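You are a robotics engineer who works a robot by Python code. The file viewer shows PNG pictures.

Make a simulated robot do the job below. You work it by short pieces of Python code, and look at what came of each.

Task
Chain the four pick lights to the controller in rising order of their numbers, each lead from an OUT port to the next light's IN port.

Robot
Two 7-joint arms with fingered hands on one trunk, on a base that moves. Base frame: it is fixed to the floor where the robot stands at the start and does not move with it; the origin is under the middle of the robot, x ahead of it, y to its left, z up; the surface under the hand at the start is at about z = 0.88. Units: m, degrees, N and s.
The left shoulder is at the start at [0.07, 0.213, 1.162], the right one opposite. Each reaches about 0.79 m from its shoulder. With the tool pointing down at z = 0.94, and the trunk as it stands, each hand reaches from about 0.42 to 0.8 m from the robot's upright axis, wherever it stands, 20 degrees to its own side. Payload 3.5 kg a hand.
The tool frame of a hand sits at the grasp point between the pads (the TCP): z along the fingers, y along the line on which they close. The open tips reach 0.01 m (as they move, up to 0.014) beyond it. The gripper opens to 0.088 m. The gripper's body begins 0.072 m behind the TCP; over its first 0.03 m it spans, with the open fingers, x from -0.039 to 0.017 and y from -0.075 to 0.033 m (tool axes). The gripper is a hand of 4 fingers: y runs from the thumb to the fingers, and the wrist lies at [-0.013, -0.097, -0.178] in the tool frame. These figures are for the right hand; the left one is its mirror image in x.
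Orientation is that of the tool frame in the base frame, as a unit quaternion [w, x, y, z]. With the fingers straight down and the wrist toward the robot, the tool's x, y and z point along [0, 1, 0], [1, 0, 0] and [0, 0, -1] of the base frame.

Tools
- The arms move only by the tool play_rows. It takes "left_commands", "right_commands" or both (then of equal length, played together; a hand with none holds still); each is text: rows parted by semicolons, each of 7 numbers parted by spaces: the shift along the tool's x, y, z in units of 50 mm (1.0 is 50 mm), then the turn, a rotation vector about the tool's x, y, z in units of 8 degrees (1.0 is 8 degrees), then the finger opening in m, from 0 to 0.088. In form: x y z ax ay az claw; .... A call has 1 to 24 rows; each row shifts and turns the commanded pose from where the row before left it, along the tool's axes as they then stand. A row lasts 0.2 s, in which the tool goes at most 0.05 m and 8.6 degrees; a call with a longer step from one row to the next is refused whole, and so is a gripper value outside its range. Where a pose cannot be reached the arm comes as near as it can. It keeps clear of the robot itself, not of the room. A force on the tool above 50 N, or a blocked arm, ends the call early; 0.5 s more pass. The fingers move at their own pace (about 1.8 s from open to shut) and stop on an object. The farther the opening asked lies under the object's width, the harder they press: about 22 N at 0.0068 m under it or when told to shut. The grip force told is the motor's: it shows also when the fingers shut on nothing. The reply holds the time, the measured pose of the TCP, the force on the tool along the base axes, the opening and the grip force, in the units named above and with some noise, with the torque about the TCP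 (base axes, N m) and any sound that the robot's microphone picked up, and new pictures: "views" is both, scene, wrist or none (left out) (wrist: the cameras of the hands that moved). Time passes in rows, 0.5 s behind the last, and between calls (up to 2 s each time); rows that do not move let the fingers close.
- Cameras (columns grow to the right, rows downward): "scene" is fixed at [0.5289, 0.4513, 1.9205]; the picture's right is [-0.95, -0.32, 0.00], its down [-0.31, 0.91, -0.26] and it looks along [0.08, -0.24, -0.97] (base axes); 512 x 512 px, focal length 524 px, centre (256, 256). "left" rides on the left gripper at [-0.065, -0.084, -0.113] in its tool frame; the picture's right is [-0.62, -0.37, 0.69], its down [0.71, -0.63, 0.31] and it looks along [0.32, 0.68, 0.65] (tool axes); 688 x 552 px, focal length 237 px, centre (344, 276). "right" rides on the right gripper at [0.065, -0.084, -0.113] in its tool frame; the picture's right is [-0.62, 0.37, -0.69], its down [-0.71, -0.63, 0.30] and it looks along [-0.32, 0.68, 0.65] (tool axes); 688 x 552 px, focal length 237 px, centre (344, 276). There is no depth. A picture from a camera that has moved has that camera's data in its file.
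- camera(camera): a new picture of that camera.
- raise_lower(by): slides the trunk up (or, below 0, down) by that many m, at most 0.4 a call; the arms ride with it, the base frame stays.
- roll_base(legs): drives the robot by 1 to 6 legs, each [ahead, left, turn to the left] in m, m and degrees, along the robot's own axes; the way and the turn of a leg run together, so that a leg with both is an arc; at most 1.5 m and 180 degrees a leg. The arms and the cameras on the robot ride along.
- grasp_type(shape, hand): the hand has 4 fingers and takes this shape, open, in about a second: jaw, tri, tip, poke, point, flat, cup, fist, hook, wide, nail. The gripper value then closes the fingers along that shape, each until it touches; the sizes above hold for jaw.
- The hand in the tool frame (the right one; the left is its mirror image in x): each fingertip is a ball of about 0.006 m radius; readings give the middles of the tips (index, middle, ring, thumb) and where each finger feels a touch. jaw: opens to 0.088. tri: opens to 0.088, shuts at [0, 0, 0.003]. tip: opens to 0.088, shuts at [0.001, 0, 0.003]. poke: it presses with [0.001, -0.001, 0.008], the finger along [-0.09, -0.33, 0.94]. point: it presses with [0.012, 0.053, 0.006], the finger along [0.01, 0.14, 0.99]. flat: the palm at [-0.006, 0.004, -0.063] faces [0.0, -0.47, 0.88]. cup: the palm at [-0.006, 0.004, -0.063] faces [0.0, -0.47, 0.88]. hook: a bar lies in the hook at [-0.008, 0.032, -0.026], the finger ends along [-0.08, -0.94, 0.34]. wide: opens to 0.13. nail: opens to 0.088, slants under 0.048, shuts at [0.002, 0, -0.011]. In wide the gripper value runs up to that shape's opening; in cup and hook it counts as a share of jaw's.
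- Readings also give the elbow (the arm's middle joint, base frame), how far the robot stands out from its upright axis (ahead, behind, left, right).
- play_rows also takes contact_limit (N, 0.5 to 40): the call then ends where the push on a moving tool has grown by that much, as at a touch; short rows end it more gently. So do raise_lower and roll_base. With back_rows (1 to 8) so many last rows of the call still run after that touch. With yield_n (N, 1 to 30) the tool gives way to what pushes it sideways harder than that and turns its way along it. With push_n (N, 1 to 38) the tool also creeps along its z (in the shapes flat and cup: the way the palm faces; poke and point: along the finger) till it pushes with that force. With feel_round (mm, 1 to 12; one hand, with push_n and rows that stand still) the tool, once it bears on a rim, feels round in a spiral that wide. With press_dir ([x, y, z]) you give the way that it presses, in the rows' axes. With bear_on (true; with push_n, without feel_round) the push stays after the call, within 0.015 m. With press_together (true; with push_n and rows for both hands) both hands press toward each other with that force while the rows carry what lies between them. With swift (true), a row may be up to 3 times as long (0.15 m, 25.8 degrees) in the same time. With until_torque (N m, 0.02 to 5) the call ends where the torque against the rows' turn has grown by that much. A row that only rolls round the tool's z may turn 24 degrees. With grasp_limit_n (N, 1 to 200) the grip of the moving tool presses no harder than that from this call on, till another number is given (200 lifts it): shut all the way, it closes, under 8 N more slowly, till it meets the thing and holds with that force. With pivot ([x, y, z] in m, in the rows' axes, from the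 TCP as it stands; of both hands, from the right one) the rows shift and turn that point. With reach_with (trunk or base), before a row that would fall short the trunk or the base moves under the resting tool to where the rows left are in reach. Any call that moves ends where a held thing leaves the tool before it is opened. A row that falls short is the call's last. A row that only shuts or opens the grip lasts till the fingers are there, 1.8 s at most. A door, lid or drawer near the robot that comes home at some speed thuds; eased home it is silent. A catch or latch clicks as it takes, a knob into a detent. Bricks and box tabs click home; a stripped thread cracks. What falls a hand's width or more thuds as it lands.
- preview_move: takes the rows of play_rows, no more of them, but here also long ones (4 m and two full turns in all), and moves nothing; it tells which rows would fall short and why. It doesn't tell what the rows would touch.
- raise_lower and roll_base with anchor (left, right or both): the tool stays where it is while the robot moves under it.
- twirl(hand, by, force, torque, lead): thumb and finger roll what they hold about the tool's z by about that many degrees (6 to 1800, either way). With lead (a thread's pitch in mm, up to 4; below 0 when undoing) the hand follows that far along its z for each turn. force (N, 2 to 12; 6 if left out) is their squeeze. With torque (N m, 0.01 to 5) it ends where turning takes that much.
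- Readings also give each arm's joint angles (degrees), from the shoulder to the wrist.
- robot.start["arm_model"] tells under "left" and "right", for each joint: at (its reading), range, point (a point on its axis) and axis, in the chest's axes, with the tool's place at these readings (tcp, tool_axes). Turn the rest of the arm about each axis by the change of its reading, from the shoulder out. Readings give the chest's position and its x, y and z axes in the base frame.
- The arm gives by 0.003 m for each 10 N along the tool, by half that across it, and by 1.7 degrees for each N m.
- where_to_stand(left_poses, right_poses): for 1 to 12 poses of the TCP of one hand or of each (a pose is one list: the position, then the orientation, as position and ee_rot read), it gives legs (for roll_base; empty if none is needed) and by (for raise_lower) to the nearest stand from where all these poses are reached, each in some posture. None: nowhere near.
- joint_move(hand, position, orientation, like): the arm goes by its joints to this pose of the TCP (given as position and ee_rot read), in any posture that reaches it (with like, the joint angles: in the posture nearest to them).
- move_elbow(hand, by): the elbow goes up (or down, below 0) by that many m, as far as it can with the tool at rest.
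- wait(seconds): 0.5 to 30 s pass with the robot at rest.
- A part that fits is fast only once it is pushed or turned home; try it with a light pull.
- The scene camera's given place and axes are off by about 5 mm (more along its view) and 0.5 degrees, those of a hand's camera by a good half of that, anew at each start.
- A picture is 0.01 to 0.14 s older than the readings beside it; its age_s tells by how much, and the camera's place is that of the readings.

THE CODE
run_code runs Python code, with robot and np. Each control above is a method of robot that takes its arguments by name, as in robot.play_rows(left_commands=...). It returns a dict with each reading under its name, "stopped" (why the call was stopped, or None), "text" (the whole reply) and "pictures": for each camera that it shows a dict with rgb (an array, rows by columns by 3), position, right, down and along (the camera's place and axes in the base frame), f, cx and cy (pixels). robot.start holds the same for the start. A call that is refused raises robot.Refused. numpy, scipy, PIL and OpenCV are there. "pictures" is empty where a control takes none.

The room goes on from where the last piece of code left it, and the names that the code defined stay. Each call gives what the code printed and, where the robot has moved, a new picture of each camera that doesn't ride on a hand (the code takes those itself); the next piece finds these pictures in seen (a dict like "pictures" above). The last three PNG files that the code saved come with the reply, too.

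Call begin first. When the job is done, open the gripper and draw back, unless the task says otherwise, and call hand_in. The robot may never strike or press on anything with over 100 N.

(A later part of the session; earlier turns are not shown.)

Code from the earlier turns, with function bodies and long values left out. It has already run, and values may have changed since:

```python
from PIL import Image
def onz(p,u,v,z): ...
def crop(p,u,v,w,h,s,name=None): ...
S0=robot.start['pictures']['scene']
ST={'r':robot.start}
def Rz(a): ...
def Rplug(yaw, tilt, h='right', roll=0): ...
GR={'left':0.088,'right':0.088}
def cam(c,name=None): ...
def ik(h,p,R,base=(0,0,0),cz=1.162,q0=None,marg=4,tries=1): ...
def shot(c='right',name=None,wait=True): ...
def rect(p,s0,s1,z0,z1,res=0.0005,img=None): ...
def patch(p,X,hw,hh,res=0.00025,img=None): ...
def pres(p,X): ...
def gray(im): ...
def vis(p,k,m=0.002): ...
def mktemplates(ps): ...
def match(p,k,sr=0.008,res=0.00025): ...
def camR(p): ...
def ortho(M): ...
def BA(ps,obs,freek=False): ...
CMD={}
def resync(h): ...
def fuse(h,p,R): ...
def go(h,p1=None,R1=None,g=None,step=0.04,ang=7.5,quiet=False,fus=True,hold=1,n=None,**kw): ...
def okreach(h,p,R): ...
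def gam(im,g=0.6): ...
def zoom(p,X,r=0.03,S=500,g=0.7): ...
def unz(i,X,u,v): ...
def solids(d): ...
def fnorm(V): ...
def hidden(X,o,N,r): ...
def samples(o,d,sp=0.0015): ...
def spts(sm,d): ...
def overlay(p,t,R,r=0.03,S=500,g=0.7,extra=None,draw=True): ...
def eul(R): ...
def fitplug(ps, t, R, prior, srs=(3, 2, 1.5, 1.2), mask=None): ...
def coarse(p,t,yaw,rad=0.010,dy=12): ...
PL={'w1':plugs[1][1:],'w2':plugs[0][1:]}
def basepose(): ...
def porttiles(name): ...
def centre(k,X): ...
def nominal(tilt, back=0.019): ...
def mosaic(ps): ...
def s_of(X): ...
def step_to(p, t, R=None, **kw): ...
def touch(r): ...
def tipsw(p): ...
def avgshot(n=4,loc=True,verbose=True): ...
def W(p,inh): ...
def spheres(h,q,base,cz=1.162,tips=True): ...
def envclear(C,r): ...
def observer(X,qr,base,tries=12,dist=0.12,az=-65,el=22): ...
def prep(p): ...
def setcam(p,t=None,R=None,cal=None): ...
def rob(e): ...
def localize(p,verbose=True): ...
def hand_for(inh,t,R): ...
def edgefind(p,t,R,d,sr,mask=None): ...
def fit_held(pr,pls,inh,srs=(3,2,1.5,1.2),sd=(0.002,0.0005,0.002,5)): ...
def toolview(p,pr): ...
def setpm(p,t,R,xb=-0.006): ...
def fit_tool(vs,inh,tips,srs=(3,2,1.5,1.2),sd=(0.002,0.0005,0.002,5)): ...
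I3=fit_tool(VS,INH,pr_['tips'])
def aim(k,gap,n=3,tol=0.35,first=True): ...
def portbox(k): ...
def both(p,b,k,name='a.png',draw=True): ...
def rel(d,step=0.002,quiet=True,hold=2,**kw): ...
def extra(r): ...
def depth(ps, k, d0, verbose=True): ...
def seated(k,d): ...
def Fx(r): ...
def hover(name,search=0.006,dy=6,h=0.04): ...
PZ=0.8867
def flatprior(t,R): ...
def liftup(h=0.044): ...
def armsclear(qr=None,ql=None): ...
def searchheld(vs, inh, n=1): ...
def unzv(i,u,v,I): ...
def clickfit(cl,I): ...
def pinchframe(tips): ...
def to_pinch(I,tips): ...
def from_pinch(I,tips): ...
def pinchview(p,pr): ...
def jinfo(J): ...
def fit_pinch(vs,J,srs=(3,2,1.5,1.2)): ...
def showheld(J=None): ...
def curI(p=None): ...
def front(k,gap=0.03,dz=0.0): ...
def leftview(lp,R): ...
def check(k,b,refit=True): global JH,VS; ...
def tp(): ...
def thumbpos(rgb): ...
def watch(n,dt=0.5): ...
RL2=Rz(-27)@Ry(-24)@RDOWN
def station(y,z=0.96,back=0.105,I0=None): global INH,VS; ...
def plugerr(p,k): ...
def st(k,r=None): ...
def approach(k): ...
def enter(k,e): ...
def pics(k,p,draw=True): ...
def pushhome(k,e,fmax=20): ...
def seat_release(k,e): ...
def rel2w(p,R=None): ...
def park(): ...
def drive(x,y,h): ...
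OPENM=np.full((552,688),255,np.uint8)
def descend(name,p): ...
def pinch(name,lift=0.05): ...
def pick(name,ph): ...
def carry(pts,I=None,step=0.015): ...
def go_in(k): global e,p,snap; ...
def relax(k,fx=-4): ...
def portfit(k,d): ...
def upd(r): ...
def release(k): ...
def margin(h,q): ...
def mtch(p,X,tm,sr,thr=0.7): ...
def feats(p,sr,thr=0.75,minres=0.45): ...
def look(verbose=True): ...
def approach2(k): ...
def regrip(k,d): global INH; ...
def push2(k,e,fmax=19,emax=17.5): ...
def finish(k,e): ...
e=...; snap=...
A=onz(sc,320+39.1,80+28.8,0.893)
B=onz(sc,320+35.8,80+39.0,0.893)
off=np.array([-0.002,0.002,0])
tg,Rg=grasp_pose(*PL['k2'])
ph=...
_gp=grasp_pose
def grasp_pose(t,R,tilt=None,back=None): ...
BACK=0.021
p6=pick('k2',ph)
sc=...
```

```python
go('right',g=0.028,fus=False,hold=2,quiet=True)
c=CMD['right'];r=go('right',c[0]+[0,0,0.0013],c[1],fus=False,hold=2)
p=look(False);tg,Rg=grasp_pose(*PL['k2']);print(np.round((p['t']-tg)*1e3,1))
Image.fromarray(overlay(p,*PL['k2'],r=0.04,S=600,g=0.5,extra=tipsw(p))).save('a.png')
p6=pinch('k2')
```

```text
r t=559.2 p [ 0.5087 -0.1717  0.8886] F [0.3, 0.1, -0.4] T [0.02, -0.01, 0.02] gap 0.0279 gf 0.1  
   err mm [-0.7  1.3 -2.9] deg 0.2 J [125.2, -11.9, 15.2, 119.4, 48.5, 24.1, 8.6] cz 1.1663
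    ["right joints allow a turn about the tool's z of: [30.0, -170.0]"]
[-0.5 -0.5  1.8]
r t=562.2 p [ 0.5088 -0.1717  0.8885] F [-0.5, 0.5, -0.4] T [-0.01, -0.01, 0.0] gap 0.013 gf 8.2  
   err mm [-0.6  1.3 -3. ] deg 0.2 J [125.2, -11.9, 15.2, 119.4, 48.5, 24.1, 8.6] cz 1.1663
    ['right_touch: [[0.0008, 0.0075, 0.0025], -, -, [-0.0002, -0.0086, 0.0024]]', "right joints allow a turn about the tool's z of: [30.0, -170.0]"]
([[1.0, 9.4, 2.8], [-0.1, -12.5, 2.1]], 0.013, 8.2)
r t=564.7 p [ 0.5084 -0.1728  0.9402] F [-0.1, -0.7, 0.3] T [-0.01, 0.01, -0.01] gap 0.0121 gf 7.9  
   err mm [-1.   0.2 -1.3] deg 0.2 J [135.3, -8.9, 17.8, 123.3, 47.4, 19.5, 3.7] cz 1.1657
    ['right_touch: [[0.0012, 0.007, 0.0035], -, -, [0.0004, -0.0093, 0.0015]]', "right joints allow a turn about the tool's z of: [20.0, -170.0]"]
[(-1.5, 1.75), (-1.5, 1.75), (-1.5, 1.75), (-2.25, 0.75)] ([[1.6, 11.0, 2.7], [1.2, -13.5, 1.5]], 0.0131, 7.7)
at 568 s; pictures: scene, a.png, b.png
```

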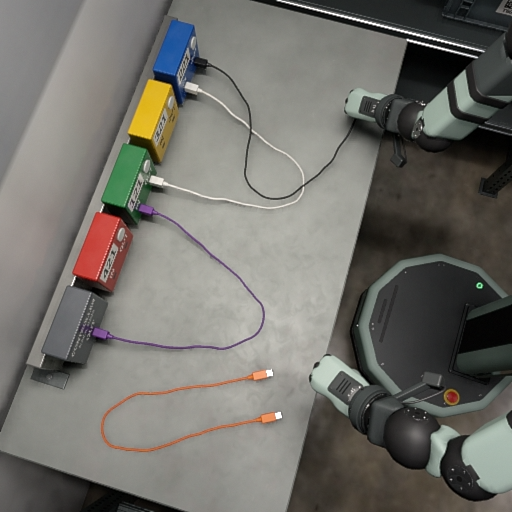

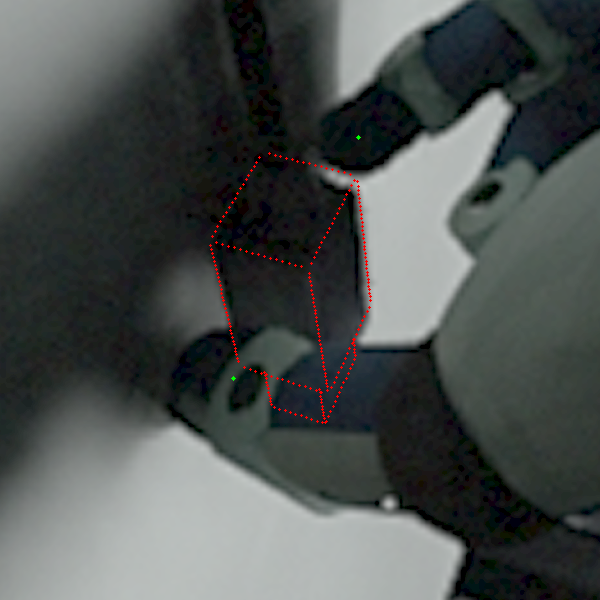

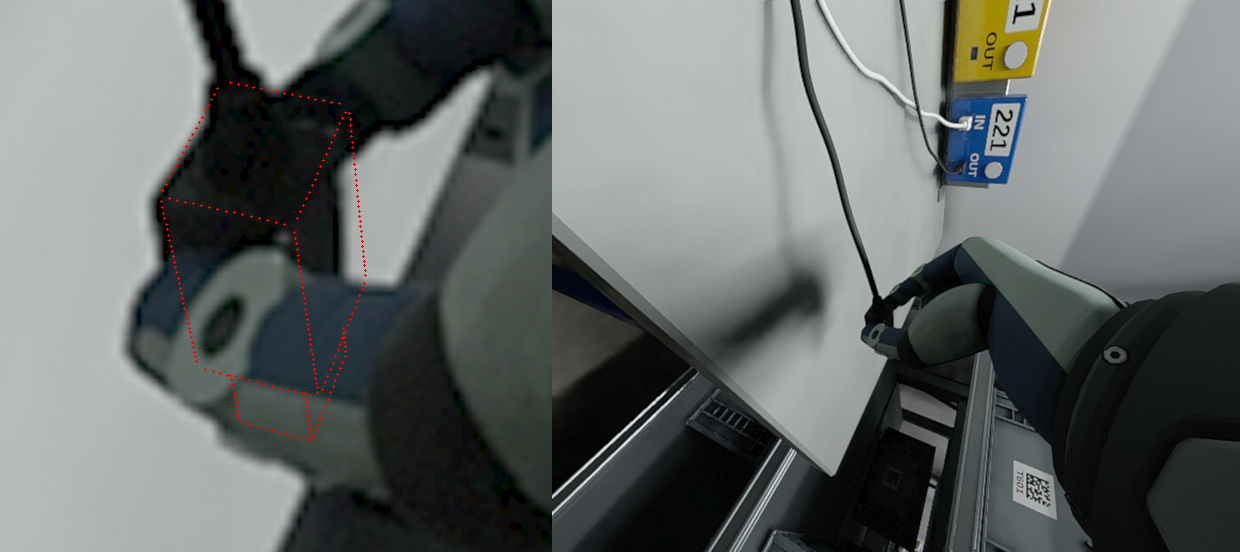

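```python
carry([([0.53,-0.16,0.99],-70),([0.57,-0.03,1.03],-35),([0.585,0.07,1.03],0)])
p=look(False);print(thumbpos(p['rgb']));Image.fromarray(gam(p['rgb'],0.7)).save('a.png')
```

```text
[ 0.5219 -0.1427  0.9932] [0.6, 1.0, -0.1] ([[1.6, 11.0, 2.7], [1.2, -13.5, 1.5]], 0.0132, 8.3) []
[ 0.553  -0.0205  1.0311] [0.6, -1.0, -0.4] ([[1.6, 11.0, 2.7], [1.2, -13.5, 1.5]], 0.0132, 8.3) []
[0.5647 0.0691 1.0328] [-0.1, 0.1, 0.1] ([[1.6, 11.0, 2.7], [1.2, -13.5, 1.5]], 0.0132, 8.1) []
(16.0, 10.25)
at 573 s; pictures: scene, a.png
```

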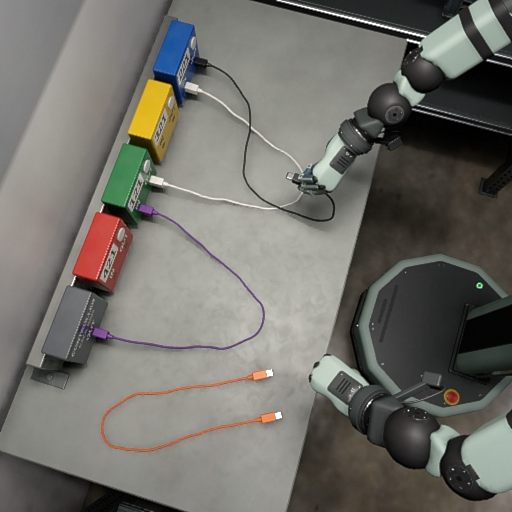

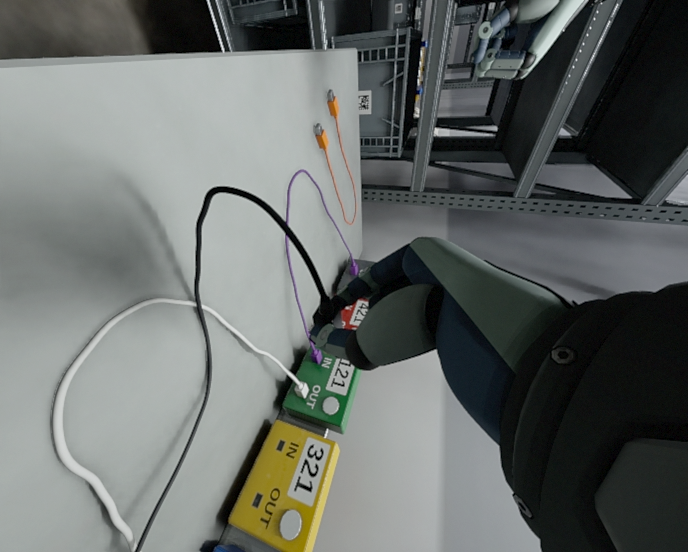

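```python
drive(0.195,0.05,0);print(tp(),ST['r']['right_position'])
pos=np.array([0.74,0.22,1.03])
if okreach('left',pos,RL2): go('left',pos,RL2,step=0.025,quiet=True)
station(0.04,z=0.965,I0=I3)
```

```text
None [0.1854, 0.0522, -0.3] [0.553, 0.265, 0.428, 0.325] [0.4611, -0.2087, 1.3728] []
([[0.6, 11.3, 3.5], [0.6, -13.7, 1.9]], 0.0127, 7.8) [0.7244, 0.0451, 1.0342]
  arms clear 0.078 env [0.0245 0.095  0.1344 0.4908 0.647 ]
  loc l n 70 d [ 0.69 -0.44  0.09 -1.52  0.47 -0.59] med px 0.04 sd [0.03 0.06 0.07]
[((-1.25, 2.5), 22, 69), ((-1.5, 3.0), 24, 74), ((-1.25, 3.0), 16, 67)] (-1.25, 2.75) ([[0.6, 11.3, 3.5], [0.6, -13.7, 1.9]], 0.0127, 7.9)
  search [ 2.  -3.  -0.1 -1.2  0.2  2.2]
  held: pinch in plug [-19.5  -0.    0.2] tip vs nominal [-0.19 -2.28  0.53] ypr vs nominal [-2.  -1.6 -5.3] (217, 0.24)
at 592 s; pictures: scene, a.png
```

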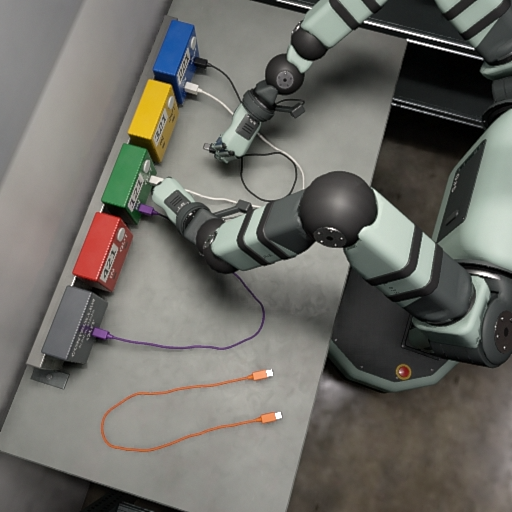

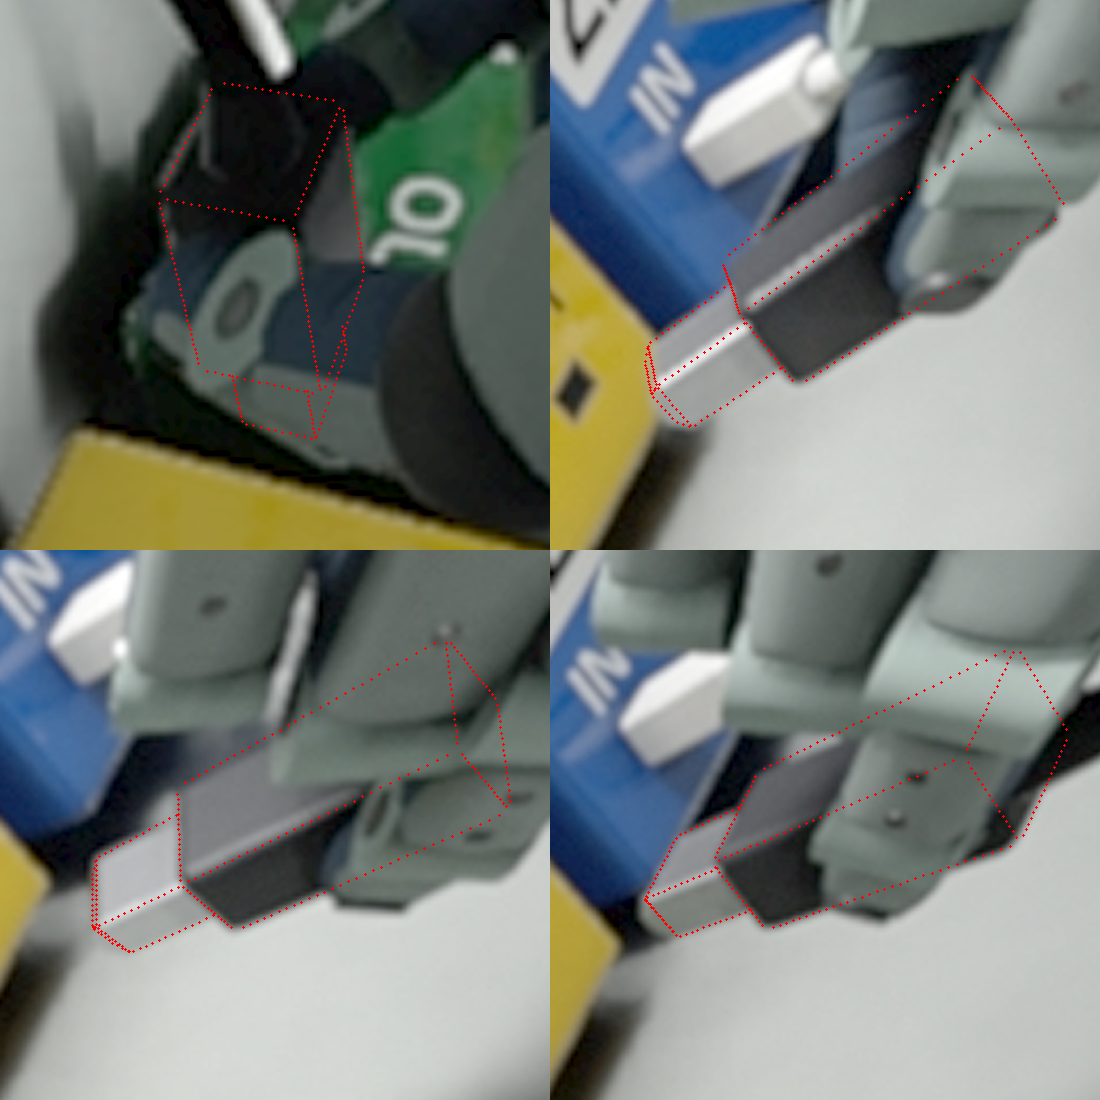

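```python
def go_in(k):
    global p,e,snap
    p,e=approach(k);snap=False
    b=localize(shot('left'),False);both(p,b,k,'b.png')
    if max(abs(e[1:]))>=0.8 or p['nloc']<4: print('not aligned');return
    p,e=enter(k,e)
    if e[0]<1.2 or -Fx(ST['r'])>3: print('did not enter freely');pics(k,p,False);return
    r=rel([3,-0.5*e[1],-0.4*e[2]],step=0.001,contact_limit=4);p,e=st(k,r)
    go('right',g=0.0,fus=False,hold=2,grasp_limit_n=200,quiet=True)
    p,e,snap=push2(k,e);print('snap',snap)
    if snap: finish(k,e)
    else: pics(k,p,False)
k='321I';go_in(k)
```

```text
tip [-20.24   0.16  -0.95] [-0.  -0.1  0.1] n 13 F [ 0.5  0.6 -0.4] thumb (-1.25, 3.0) gf 7.9 []
  tip [-7.21  0.43  1.16] [-0.  -0.2  0.1] n 10 F [-0.7  1.  -0.8] thumb (-1.25, 3.0) gf 7.6 []
  tip [-3.65 -0.22  0.85] [-0.1  0.4 -0. ] n 10 F [-0.1  0.2 -0.5] thumb (-1.25, 3.0) gf 8.4 []
  tip [-3.39  0.91 -0.11] [-0.1  0.3 -0. ] n 10 F [-1.   0.6 -0.8] thumb (-1.25, 3.0) gf 7.5 []
  tip [-2.75  0.4  -0.01] [-0.1  0.3 -0. ] n 10 F [ 0.4  0.4 -0.3] thumb (-1.25, 3.0) gf 8.1 []
  tip [ 2.12 -0.17  0.65] [-0.   0.4 -0. ] n 10 F [-2.2 -0.4  0. ] thumb (-1.5, 3.0) gf 8.1 []
  tip [ 3.26  0.04 -0.3 ] [ 0.1  0.5 -0. ] n 10 F [-4.4 -0.2  0.2] thumb (-2.0, 2.75) gf 8.8 []
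  tip [ 4.91 -0.27  0.22] [0.2 0.4 0. ] n 10 F [-7.2  0.8  0.3] thumb (-1.0, 0.75) gf 21.7 []
  tip [ 8.61 -0.42  0.51] [0.2 0.4 0. ] n 10 F [-9.5  0.1  0.6] thumb (-1.5, 0.75) gf 22.3 []
  tip [10.21 -0.13  0.14] [ 0.4  0.6 -0. ] n 9 F [-13.7   0.5   2.3] thumb (-1.75, -0.25) gf 22.1 []
  RESYNC None
  tip [11.75  0.67  0.03] [ 0.4  0.5 -0. ] n 9 F [-18.9   0.4   3.7] thumb (-2.25, -1.0) gf 22.2 []
   >> heard: snap 609.9
  tip [16.72 -0.11  0.68] [0.5 0.5 0. ] n 8 F [-18.7   0.2   3. ] thumb (-3.0, -2.0) gf 21.8 ['heard: snap']
snap True
  RESYNC None
  tip [14.67 -0.43  0.91] [0.2 0.1 0. ] n 8 F [-2.1  1.6 -0.1] thumb (-1.75, -0.75) gf 21.7 []
seated: front rel face [-1.02 -0.02  0.26] [1.9 2.2 0.5] (183, 0.21)
at 618 s; pictures: scene, b.png, a.png
```

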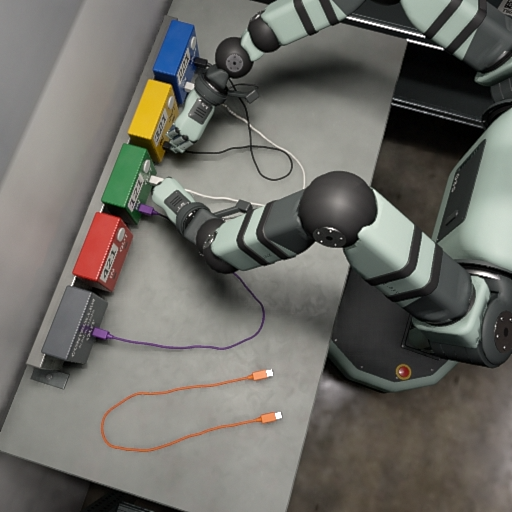

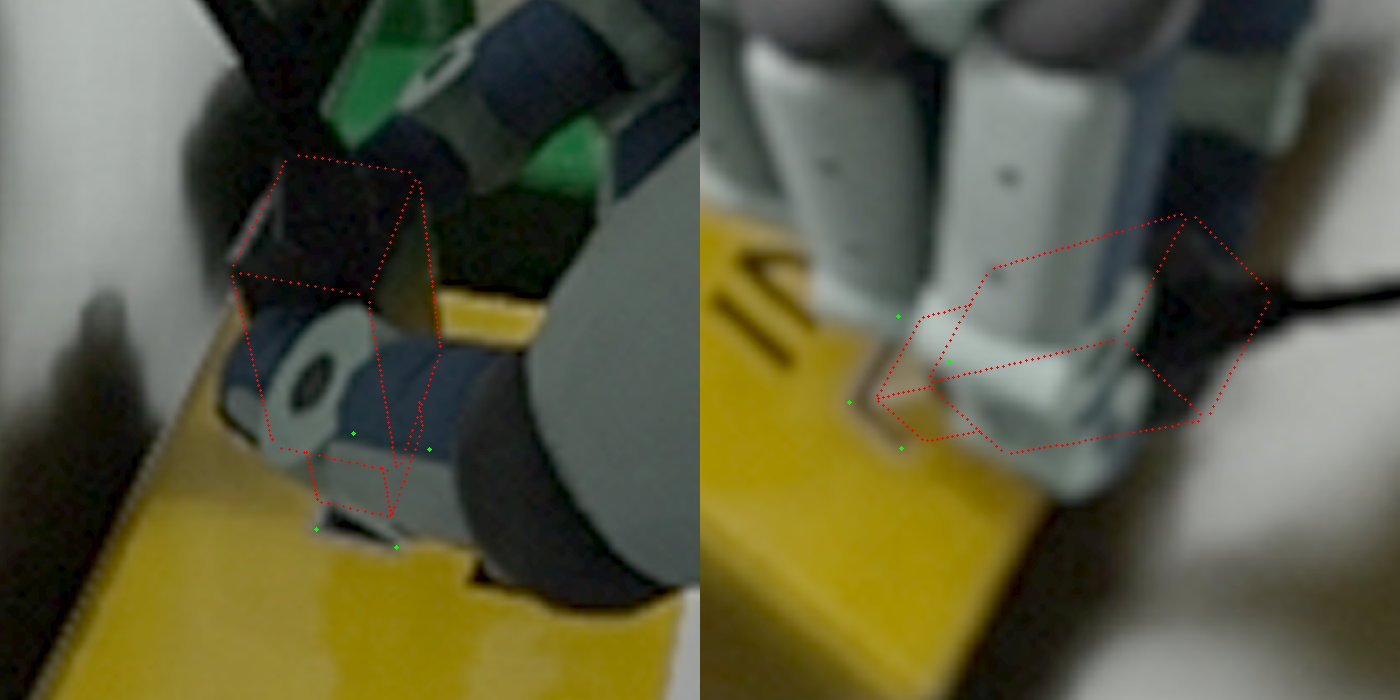

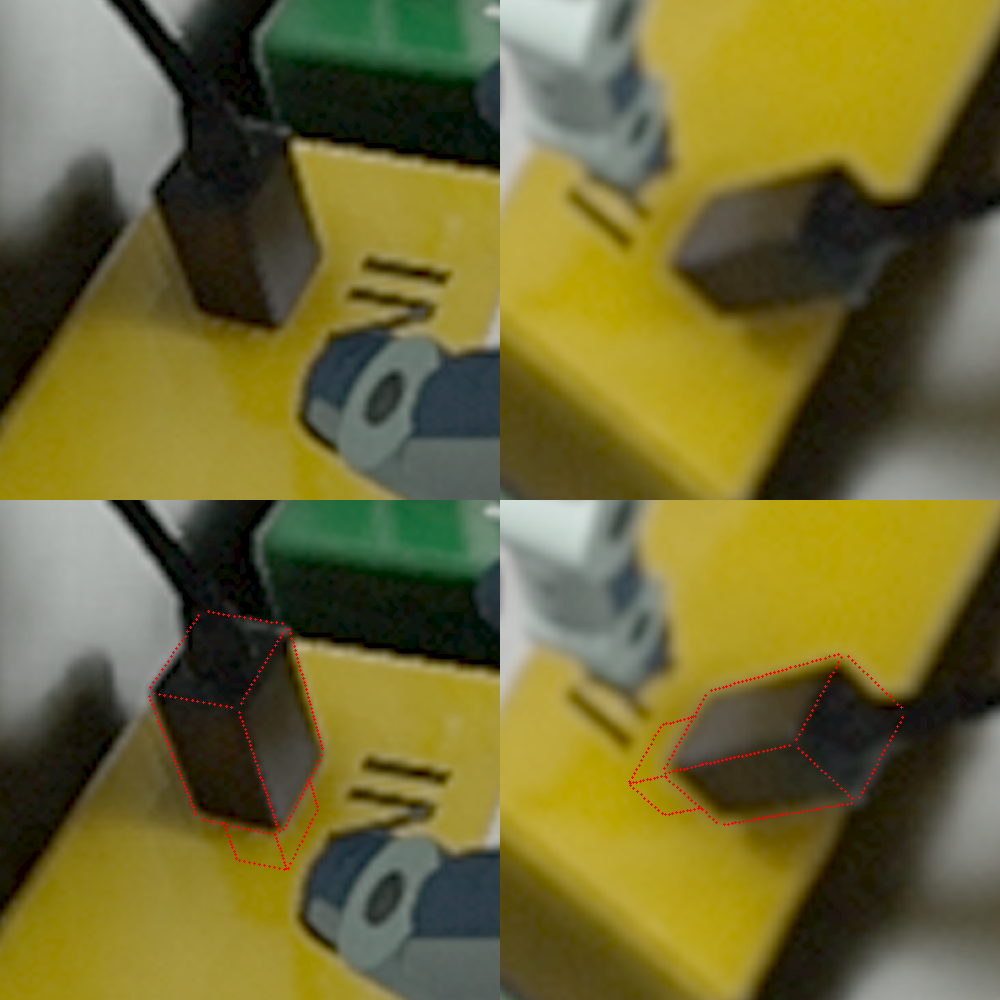

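```python
park()
c=CMD['right'];go('right',c[0]+[-0.04,0.0,0.05],quiet=True,step=0.02)
pos,R=rel2w([0.52,-0.10,1.05],Rplug(-20,35))
if okreach('right',pos,R): go('right',pos,R,quiet=True)
sc=cam('scene');crop(sc,235,360,60,75,12,'a.png')
for n,(a_,b_) in {'o1':((798,1122.5),(758,1131)),'o2':((825,1249),(783,1257.5))}.items():
    A=onz(S0,a_[0]/3,a_[1]/3,0.893);B=onz(S0,b_[0]/3,b_[1]/3,0.893);yw=np.degrees(np.arctan2(*(A-B)[[1,0]]));PL[n]=(np.r_[A[:2]+[-0.003,0.003],PZ],Rz(yw));print(n,PL[n][0],yw)
np.random.seed(1)
for b in ((0.15,0.35,0),(0.1,0.35,0),(0.05,0.35,0),(0.1,0.42,-20),(0.15,0.42,-30),(0.1,0.3,20),(0.05,0.3,30),(0.15,0.3,40),(0.15,0.48,0),(0.15,0.5,-30)):
    for n in ('o1','o2'):
        tg,Rg=grasp_pose(*PL[n]);print(b,n,ik('right',tg,Rg,b,q0=[125,-10,15,110,50,-20,90],tries=4))
```

```text
o1 [0.5209 0.4099 0.8867] -149.33889190224915
o2 [0.4802 0.4777 0.8867] -150.1074391392281
(0.15, 0.35, 0) o1 (np.float64(107.6), array([112., -19.,  58.,  83.,  80., -33.,  49.]))
(0.15, 0.35, 0) o2 (np.float64(135.2), array([109., -19.,  67.,  84.,  80., -32.,  57.]))
(0.1, 0.35, 0) o1 (np.float64(116.2), array([111., -19.,  55.,  75.,  80., -30.,  41.]))
(0.1, 0.35, 0) o2 (np.float64(141.9), array([109., -19.,  65.,  78.,  80., -29.,  50.]))
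(0.05, 0.35, 0) o1 (np.float64(126.6), array([109., -19.,  54.,  67.,  80., -26.,  33.]))
(0.05, 0.35, 0) o2 (np.float64(150.5), array([107., -19.,  63.,  70.,  80., -25.,  42.]))
(0.1, 0.42, -20) o1 (np.float64(147.5), array([108., -19.,  67.,  80.,  80., -12.,  30.]))
(0.1, 0.42, -20) o2 (np.float64(171.7), array([107., -19.,  74.,  85.,  80., -13.,  40.]))
(0.15, 0.42, -30) o1 (np.float64(144.3), array([  41.,  -19.,  102.,   78.,   -6.,  111., -105.]))
(0.15, 0.42, -30) o2 (np.float64(171.6), array([ 34., -19.,  98.,  86.,  -5., 111., -97.]))
(0.1, 0.3, 20) o1 (np.float64(73.6), array([111., -19.,  38.,  69.,  80., -48.,  44.]))
(0.1, 0.3, 20) o2 (np.float64(82.9), array([  95.,  -19.,   12.,   36.,  -66., -111.,  168.]))
(0.05, 0.3, 30) o1 (np.float64(48.7), array([105., -19.,  16.,  58.,  80., -61.,  33.]))
(0.05, 0.3, 30) o2 (np.float64(74.6), array([108., -19.,  29.,  60.,  80., -57.,  43.]))
(0.15, 0.3, 40) o1 (np.float64(0.0), array([111., -19.,  18.,  78.,  75., -69.,  51.]))
(0.15, 0.3, 40) o2 (np.float64(1.6), array([ 100.,  -17.,    3.,   56.,  -80., -108., -168.]))
(0.15, 0.48, 0) o1 (np.float64(47.9), array([115., -19.,  45.,  89.,  80., -36.,  44.]))
(0.15, 0.48, 0) o2 (np.float64(72.1), array([115., -19.,  55.,  92.,  80., -37.,  54.]))
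(0.15, 0.5, -30) o1 (np.float64(122.8), array([  46.,  -19.,  106.,   68.,   -4.,  111., -112.]))
(0.15, 0.5, -30) o2 (np.float64(152.2), array([  38.,  -19.,  102.,   78.,   -4.,  111., -103.]))
at 624 s; pictures: scene, a.png
```

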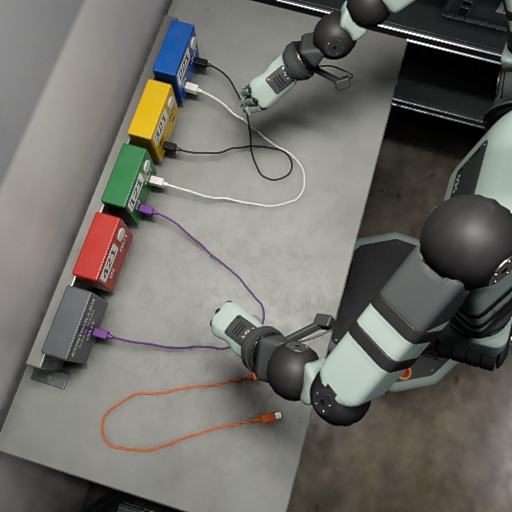

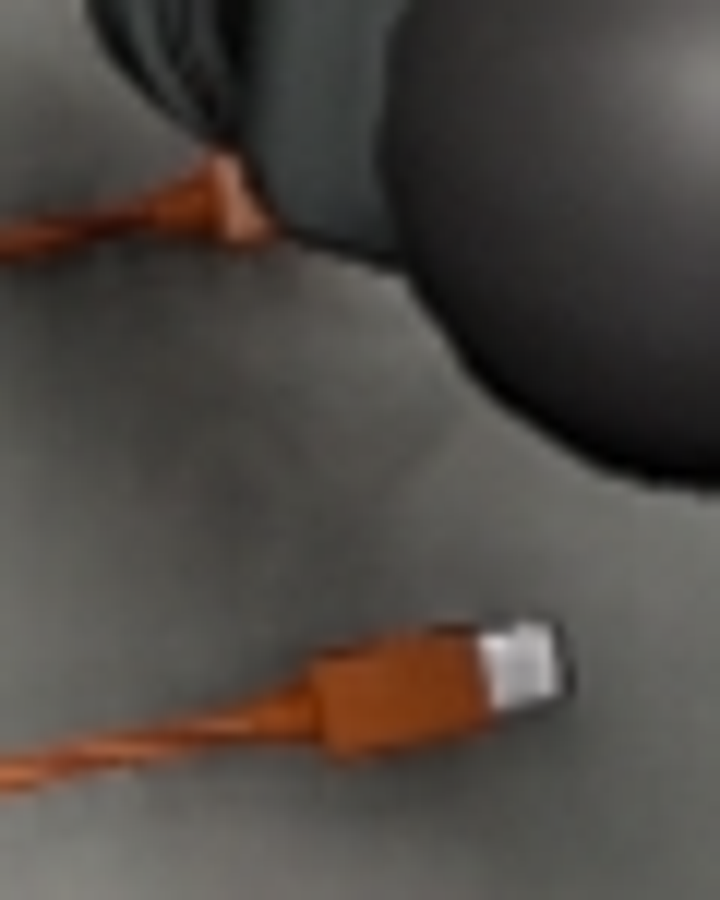

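```python
def lgrasp(t,R,tilt=15,back=0.0145):
    Rg=Rplug(eul(R)[0]+180,tilt,'left');c=t-R@[back,0,0]
    return c-Rg@[0,-0.0003,0.0028],Rg
DEST={'o1':(np.array([0.70,0.335,PZ]),Rz(-40)),'o2':(np.array([0.53,0.17,PZ]),Rz(-72))}
for b in ((0.05,0.08,0),(0.08,0.05,0),(0.1,0.1,0),(0.05,0.15,0),(0.02,0.1,-10)):
  for tl in (15,0):
    o=[ik('left',*lgrasp(*x,tl),b) for x in (PL['o1'],DEST['o1'],PL['o2'],DEST['o2'])];print(b,tl,[(float(x[0]),float(margin('left',x[1]))) for x in o])
print(o)
```

```text
(0.05, 0.08, 0) 15 [(0.0, 17.0), (0.0, 4.0), (0.0, 15.0), (0.0, 4.0)]
(0.05, 0.08, 0) 0 [(0.0, 21.0), (0.0, 4.0), (0.0, 22.0), (0.0, 4.0)]
(0.08, 0.05, 0) 15 [(0.0, 16.0), (0.0, 4.0), (0.0, 16.0), (0.0, 4.0)]
(0.08, 0.05, 0) 0 [(0.0, 24.0), (0.0, 4.0), (0.0, 21.0), (0.0, 4.0)]
(0.1, 0.1, 0) 15 [(0.0, 17.0), (0.0, 4.0), (0.0, 15.0), (0.0, 4.0)]
(0.1, 0.1, 0) 0 [(0.0, 17.0), (0.0, 4.0), (0.0, 18.0), (0.0, 4.0)]
(0.05, 0.15, 0) 15 [(0.0, 19.0), (0.0, 4.0), (0.0, 16.0), (0.0, 4.0)]
(0.05, 0.15, 0) 0 [(0.0, 17.0), (0.0, 4.0), (0.0, 19.0), (0.0, 4.0)]
(0.02, 0.1, -10) 15 [(0.0, 18.0), (0.0, 10.0), (0.0, 16.0), (0.0, 4.0)]
(0.02, 0.1, -10) 0 [(0.0, 19.0), (0.0, 11.0), (0.0, 18.0), (0.0, 4.0)]
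[(np.float64(0.0), array([121.,  27., -42.,  90., -65., -16., -64.])), (np.float64(0.0), array([111., -12., -29.,  76.,   2., -21.,  63.])), (np.float64(0.0), array([125.,  38., -47.,  87., -66., -25., -72.])), (np.float64(0.0), array([135., -19.,   9., 120.,  21.,  12.,  49.]))]
at 624 s; pictures: none, as the robot has not moved
```

```python
pos,R=rel2w([0.50,-0.17,1.07],Rplug(-20,35))
if okreach('right',pos,R): go('right',pos,R,quiet=True)
drive(0.06,0.02,0)
r=upd(robot.grasp_type(shape='tip',hand='left'));GR['left']=0.034
OPENL=OPENM[:,::-1].copy()
def lookL(verbose=True): return localize(shot('left'),verbose)
def lstep(p,t,R=None,**kw):
    c=CMD['left'];dR=np.eye(3) if R is None else R@p['Rt'].T;kw.setdefault('hold',2)
    return go('left',c[0]+(np.array(t)-p['t']),dR@c[1],fus=False,**kw)
def lhover(name,search=0.012,dy=9):
    tg,Rg=lgrasp(*PL[name])
    if not okreach('left',tg+[0,0,0.045],Rg): return None
    go('left',tg+[0,0,0.10],Rg,g=0.034,step=0.025,ang=6,quiet=True,hold=0)
    go('left',tg+[0,0,0.045],Rg,g=0.034,hold=3,step=0.02)
    p=lookL();t,R=coarse(p,np.r_[PL[name][0][:2],PZ],eul(PL[name][1])[0],search,dy);t,R,q=fitplug([p],t,R,flatprior,mask=OPENL);print(t,eul(R),q,'moved',np.round((t-PL[name][0])*1e3,1))
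    PL[name]=(t,R)
    Image.fromarray(np.hstack([overlay(p,t,R,r=0.04,S=552),gam(p['rgb'],0.8)])).save('a.png');return p
ph=lhover('o1')
```

```text
None [0.0554, 0.021, -0.2] [0.526, 0.265, 0.426, 0.4] [0.2323, -0.3135, 1.4144] []
l t=633.4 p [0.5349 0.4174 0.9352] F [0.9, 0.0, 0.1] T [0.03, 0.0, 0.0] gap 0.0355 gf 0.1  
   err mm [2.  0.7 0.8] deg 0.1 J [128.3, 21.0, -46.1, 96.1, -65.7, -11.2, -79.9] cz 1.1658
    ["left joints allow a turn about the tool's z of: [140.0, -300.0]"]
  loc l n 7 d [-0.38 -0.45 -1.62  1.4   1.72 -0.8 ] med px 0.07 sd [0.64 0.51 0.43]
[0.5157 0.4112 0.8867] [-147.8    0.3    0. ] (121, 0.25) moved [-5.1  1.3 -0. ]
at 633 s; pictures: scene, a.png
```

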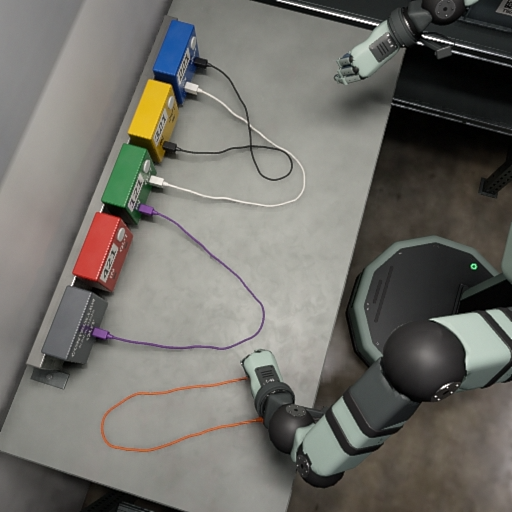

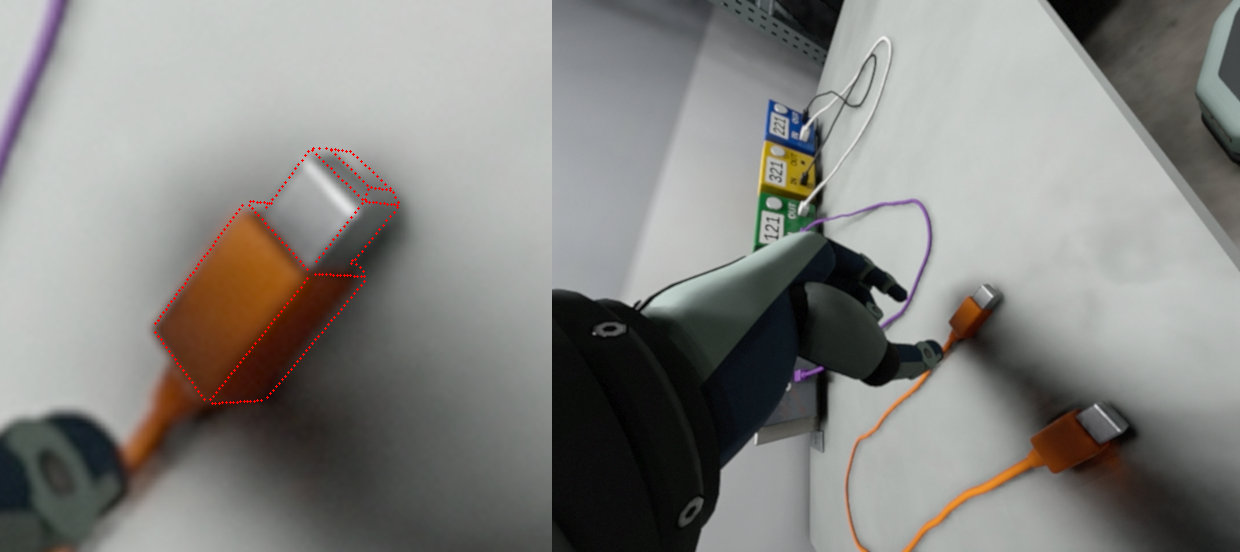

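```python
def ltp():
    r=ST['r'];return np.round(np.array(r['left_fingertips'])[[0,3]]*1e3,1).tolist(),r['left_finger_gap'],r['left_grasp_force'],r.get('left_touch')
def lpick(name,p):
    tg,Rg=lgrasp(*PL[name])
    r=lstep(p,tg+[0,0,0.018],Rg,step=0.008,quiet=True,contact_limit=4)
    p2=lookL(False);t,R=coarse(p2,PL[name][0],eul(PL[name][1])[0],0.003,3);t,R,q=fitplug([p2],t,R,flatprior,mask=OPENL);print(t,eul(R),q,np.round((t-PL[name][0])*1e3,1));PL[name]=(t,R);tg,Rg=lgrasp(t,R)
    r=lstep(p2,tg+[0,0,0.006],Rg,step=0.004,quiet=True,contact_limit=3)
    if not r['stopped']:
        c=CMD['left'];r=go('left',c[0]+[0,0,-0.008],c[1],step=0.001,fus=False,quiet=True,contact_limit=2.5)
    p3=lookL(False);print(np.round((p3['t']-tg)*1e3,1),ltp())
    c=CMD['left'];go('left',c[0]+[0,0,0.002],c[1],fus=False,quiet=True,hold=2)
    p3=lookL(False);print(np.round((p3['t']-tg)*1e3,1),ltp())
    a=overlay(p3,*PL[name],r=0.04,S=600,g=0.6,extra=tipsw(p3))
    if np.abs(p3['t']-tg)[:2].max()<0.004 and p3['t'][2]-tg[2]<0.005:
        go('left',g=0.022,fus=False,hold=2,quiet=True,grasp_limit_n=9)
        r=go('left',g=0.0,fus=False,hold=4,grasp_limit_n=9,quiet=True);print(ltp())
    p4=lookL(False);global LINH,LZ
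    LINH=(p4['Rt'].T@(PL[name][0]-p4['t']),p4['Rt'].T@PL[name][1])
    Image.fromarray(np.hstack([a,overlay(p4,*PL[name],r=0.04,S=600,g=0.6,extra=tipsw(p4))])).save('a.png')
lpick('o1',ph)
```

```text
[0.5159 0.4107 0.8867] [-147.7    0.3    0.1] (110, 0.22) [ 0.1 -0.5 -0. ]
  RESYNC stopped in row 10 (left hand): the force on the tool changed by as much as was asked; the commanded pose now lies on the row's line, as far along as the tool got
l t=639.5 p [0.5284 0.4193 0.8903] F [0.9, 0.2, 1.6] T [0.02, -0.02, -0.02] gap 0.0355 gf 0.0 STOP: stopped in row 10 (left hand): the force on the tool changed by as much as was asked; the commanded pose now lies on the row's line, as far along as the tool got
   err mm [0.4 1.6 2. ] deg 0.1 J [122.5, 23.6, -43.1, 96.6, -64.2, -5.6, -83.6] cz 1.1658
[-0.5 -0.1  0.2] ([[0.1, 22.7, 2.7], [0.8, -24.3, 2.4]], 0.0355, 0.0, None)
[-0.  -0.2  2.5] ([[0.1, 22.7, 2.7], [0.8, -24.3, 2.4]], 0.0355, 0.0, None)
([[-1.8, 10.7, 3.1], [-0.2, -13.3, 2.2]], 0.0136, 9.1, [[-0.0014, 0.007, 0.0031], None, None, [0.0002, -0.0087, 0.0019]])
at 644 s; pictures: scene, a.png
```

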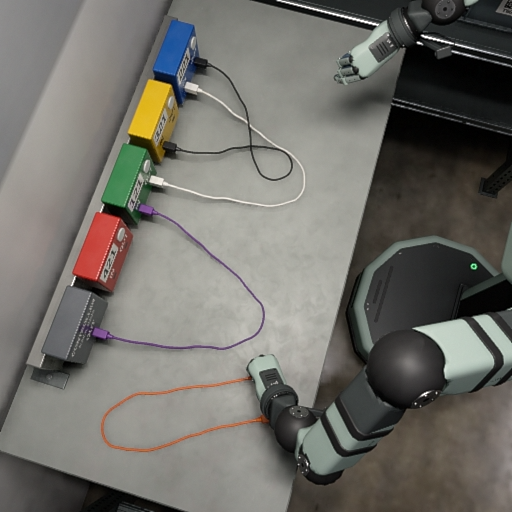

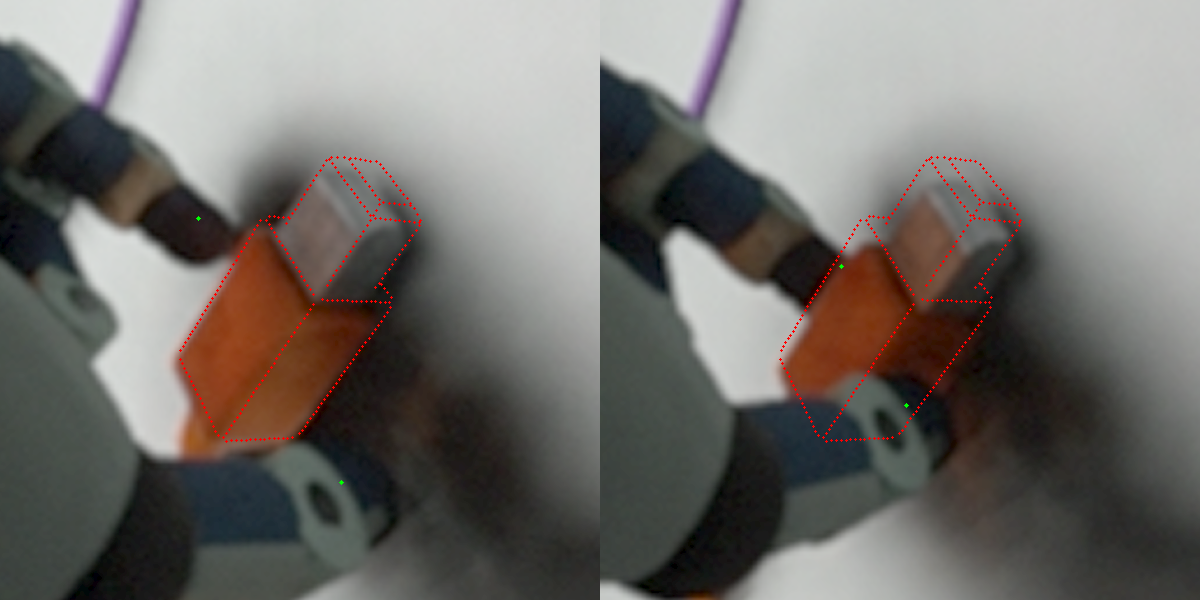

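```python
def lcarry(pts):
    for pos,yaw in pts:
        th,Rh=hand_for(LINH,np.array(pos),Rz(yaw))
        if not okreach('left',th,Rh): return False
        r=go('left',th,Rh,step=0.015,ang=5,quiet=True,hold=0)
        print(np.array(r['left_position']),r['left_ft_force'],ltp()[1:3],r['left_joint angles'],extra(r))
        if r['stopped']: return False
    return True
c=CMD['left'];go('left',c[0]+[0,0,0.015],step=0.004,fus=False,quiet=True)
lcarry([([0.51,0.40,0.95],-145),([0.545,0.34,0.96],-110),([0.63,0.315,0.95],-65),([0.71,0.325,0.925],-32)])
p=lookL(False);Image.fromarray(np.hstack([overlay(p,*W(p,LINH),r=0.04,S=552),gam(p['rgb'],0.8)])).save('a.png')
```

```text
[0.5226 0.4055 0.9558] [0.8, 0.2, 0.3] (0.0136, 9.0) [133.3, 17.3, -48.6, 104.6, -64.8, -8.8, -79.8] []
[0.5483 0.352  0.9638] [0.9, -0.6, 0.0] (0.0129, 9.0) [138.0, -4.6, -39.0, 120.2, -41.5, 14.7, -39.6] []
[0.6239 0.3293 0.9548] [0.5, 0.0, 0.5] (0.0129, 8.4) [133.1, -11.4, -12.2, 100.6, 12.2, -5.5, 20.2] []
[0.6975 0.3346 0.928 ] [0.0, 0.8, 0.9] (0.0128, 8.6) [107.2, -11.0, -16.8, 52.7, 29.4, -46.4, 36.8] []
at 653 s; pictures: scene, a.png
```

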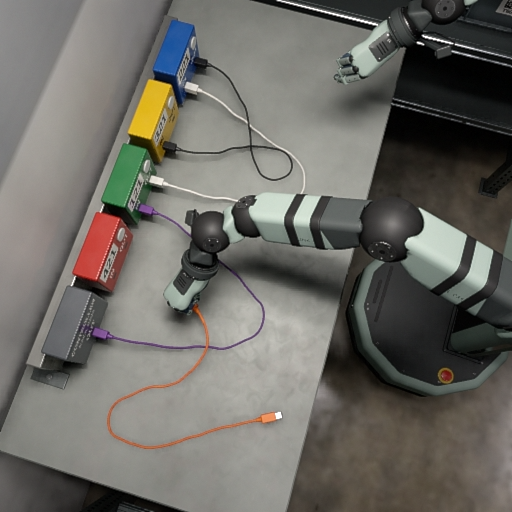

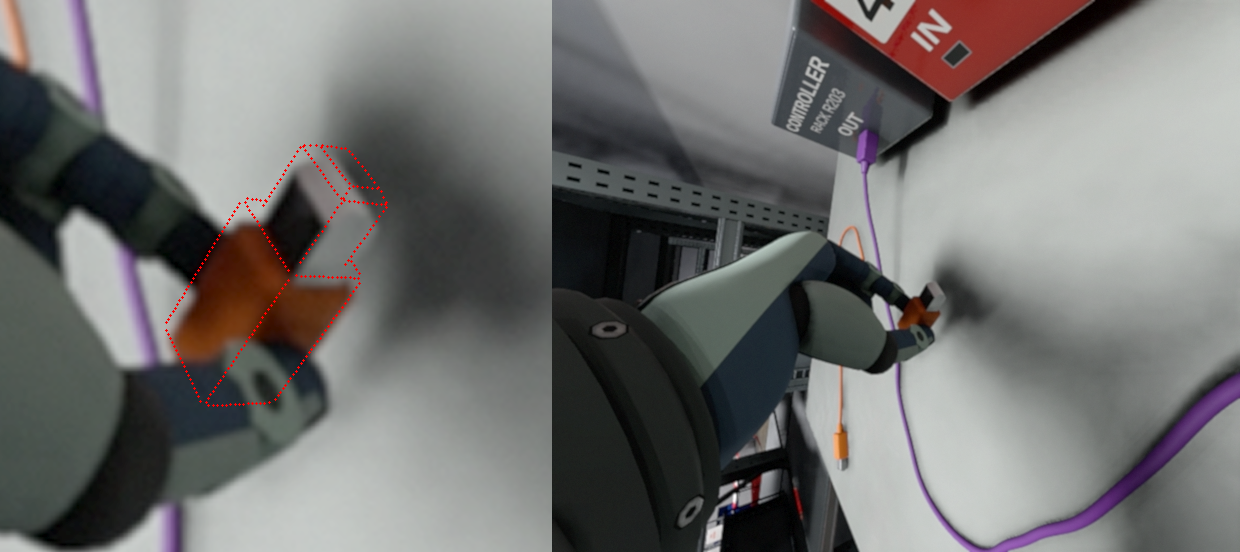

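```python
def lplace(name,xy,yaw):
    th,Rh=hand_for(LINH,np.r_[xy,PZ],Rz(yaw))
    go('left',th+[0,0,0.008],Rh,step=0.008,quiet=True)
    c=CMD['left'];r=go('left',c[0]+[0,0,-0.011],c[1],step=0.001,fus=False,quiet=True,contact_limit=2.5)
    c=CMD['left'];go('left',c[0]+[0,0,0.0008],c[1],fus=False,quiet=True)
    go('left',g=0.034,fus=False,hold=2,quiet=True)
    c=CMD['left'];go('left',c[0]+[0,0,0.045],c[1],step=0.008,quiet=True,hold=2)
    p=lookL(False);t,R=coarse(p,np.r_[xy,PZ],yaw,0.012,24);t,R,q=fitplug([p],t,R,flatprior,mask=OPENL);PL[name]=(t,R);print(name,t,eul(R),q)
    Image.fromarray(np.hstack([overlay(p,t,R,r=0.04,S=552),gam(p['rgb'],0.8)])).save('b.png')
lplace('o1',[0.71,0.325],-32)
c=CMD['left'];go('left',c[0]+[-0.03,0,0.06],c[1],step=0.02,quiet=True,hold=0)
PL['o2']=(PL['o2'][0]+[-0.005,0.001,0],PL['o2'][1])
ph=lhover('o2')
```

```text
RESYNC stopped in row 11 (left hand): the force on the tool changed by as much as was asked; the commanded pose now lies on the row's line, as far along as the tool got
l t=657.5 p [0.6976 0.3324 0.8917] F [0.9, 0.6, 0.6] T [-0.04, 0.01, -0.02] gap 0.0123 gf 8.8 STOP: stopped in row 11 (left hand): the force on the tool changed by as much as was asked; the commanded pose now lies on the row's line, as far along as the tool got
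   err mm [-1.1 -0.2  2.8] deg 0.1 J [102.0, -10.7, -16.8, 49.7, 29.6, -44.7, 38.5] cz 1.1652
o1 [0.6993 0.3132 0.8867] [-44.4   0.    0. ] (44, 0.18)
l t=670.3 p [0.4874 0.4859 0.9334] F [-0.3, -0.1, -0.2] T [0.02, -0.03, -0.02] gap 0.0325 gf 0.1  
   err mm [ 0.2  0.6 -1. ] deg 0.4 J [142.4, 39.9, -44.1, 94.5, -50.2, -27.7, -95.2] cz 1.1656
    ["left joints allow a turn about the tool's z of: [130.0, -320.0]"]
  loc: too few 0
[0.4767 0.4809 0.8867] [-147.7    0.1    0.1] (121, 0.27) moved [ 1.5  2.2 -0. ]
at 670 s; pictures: scene, b.png, a.png
```

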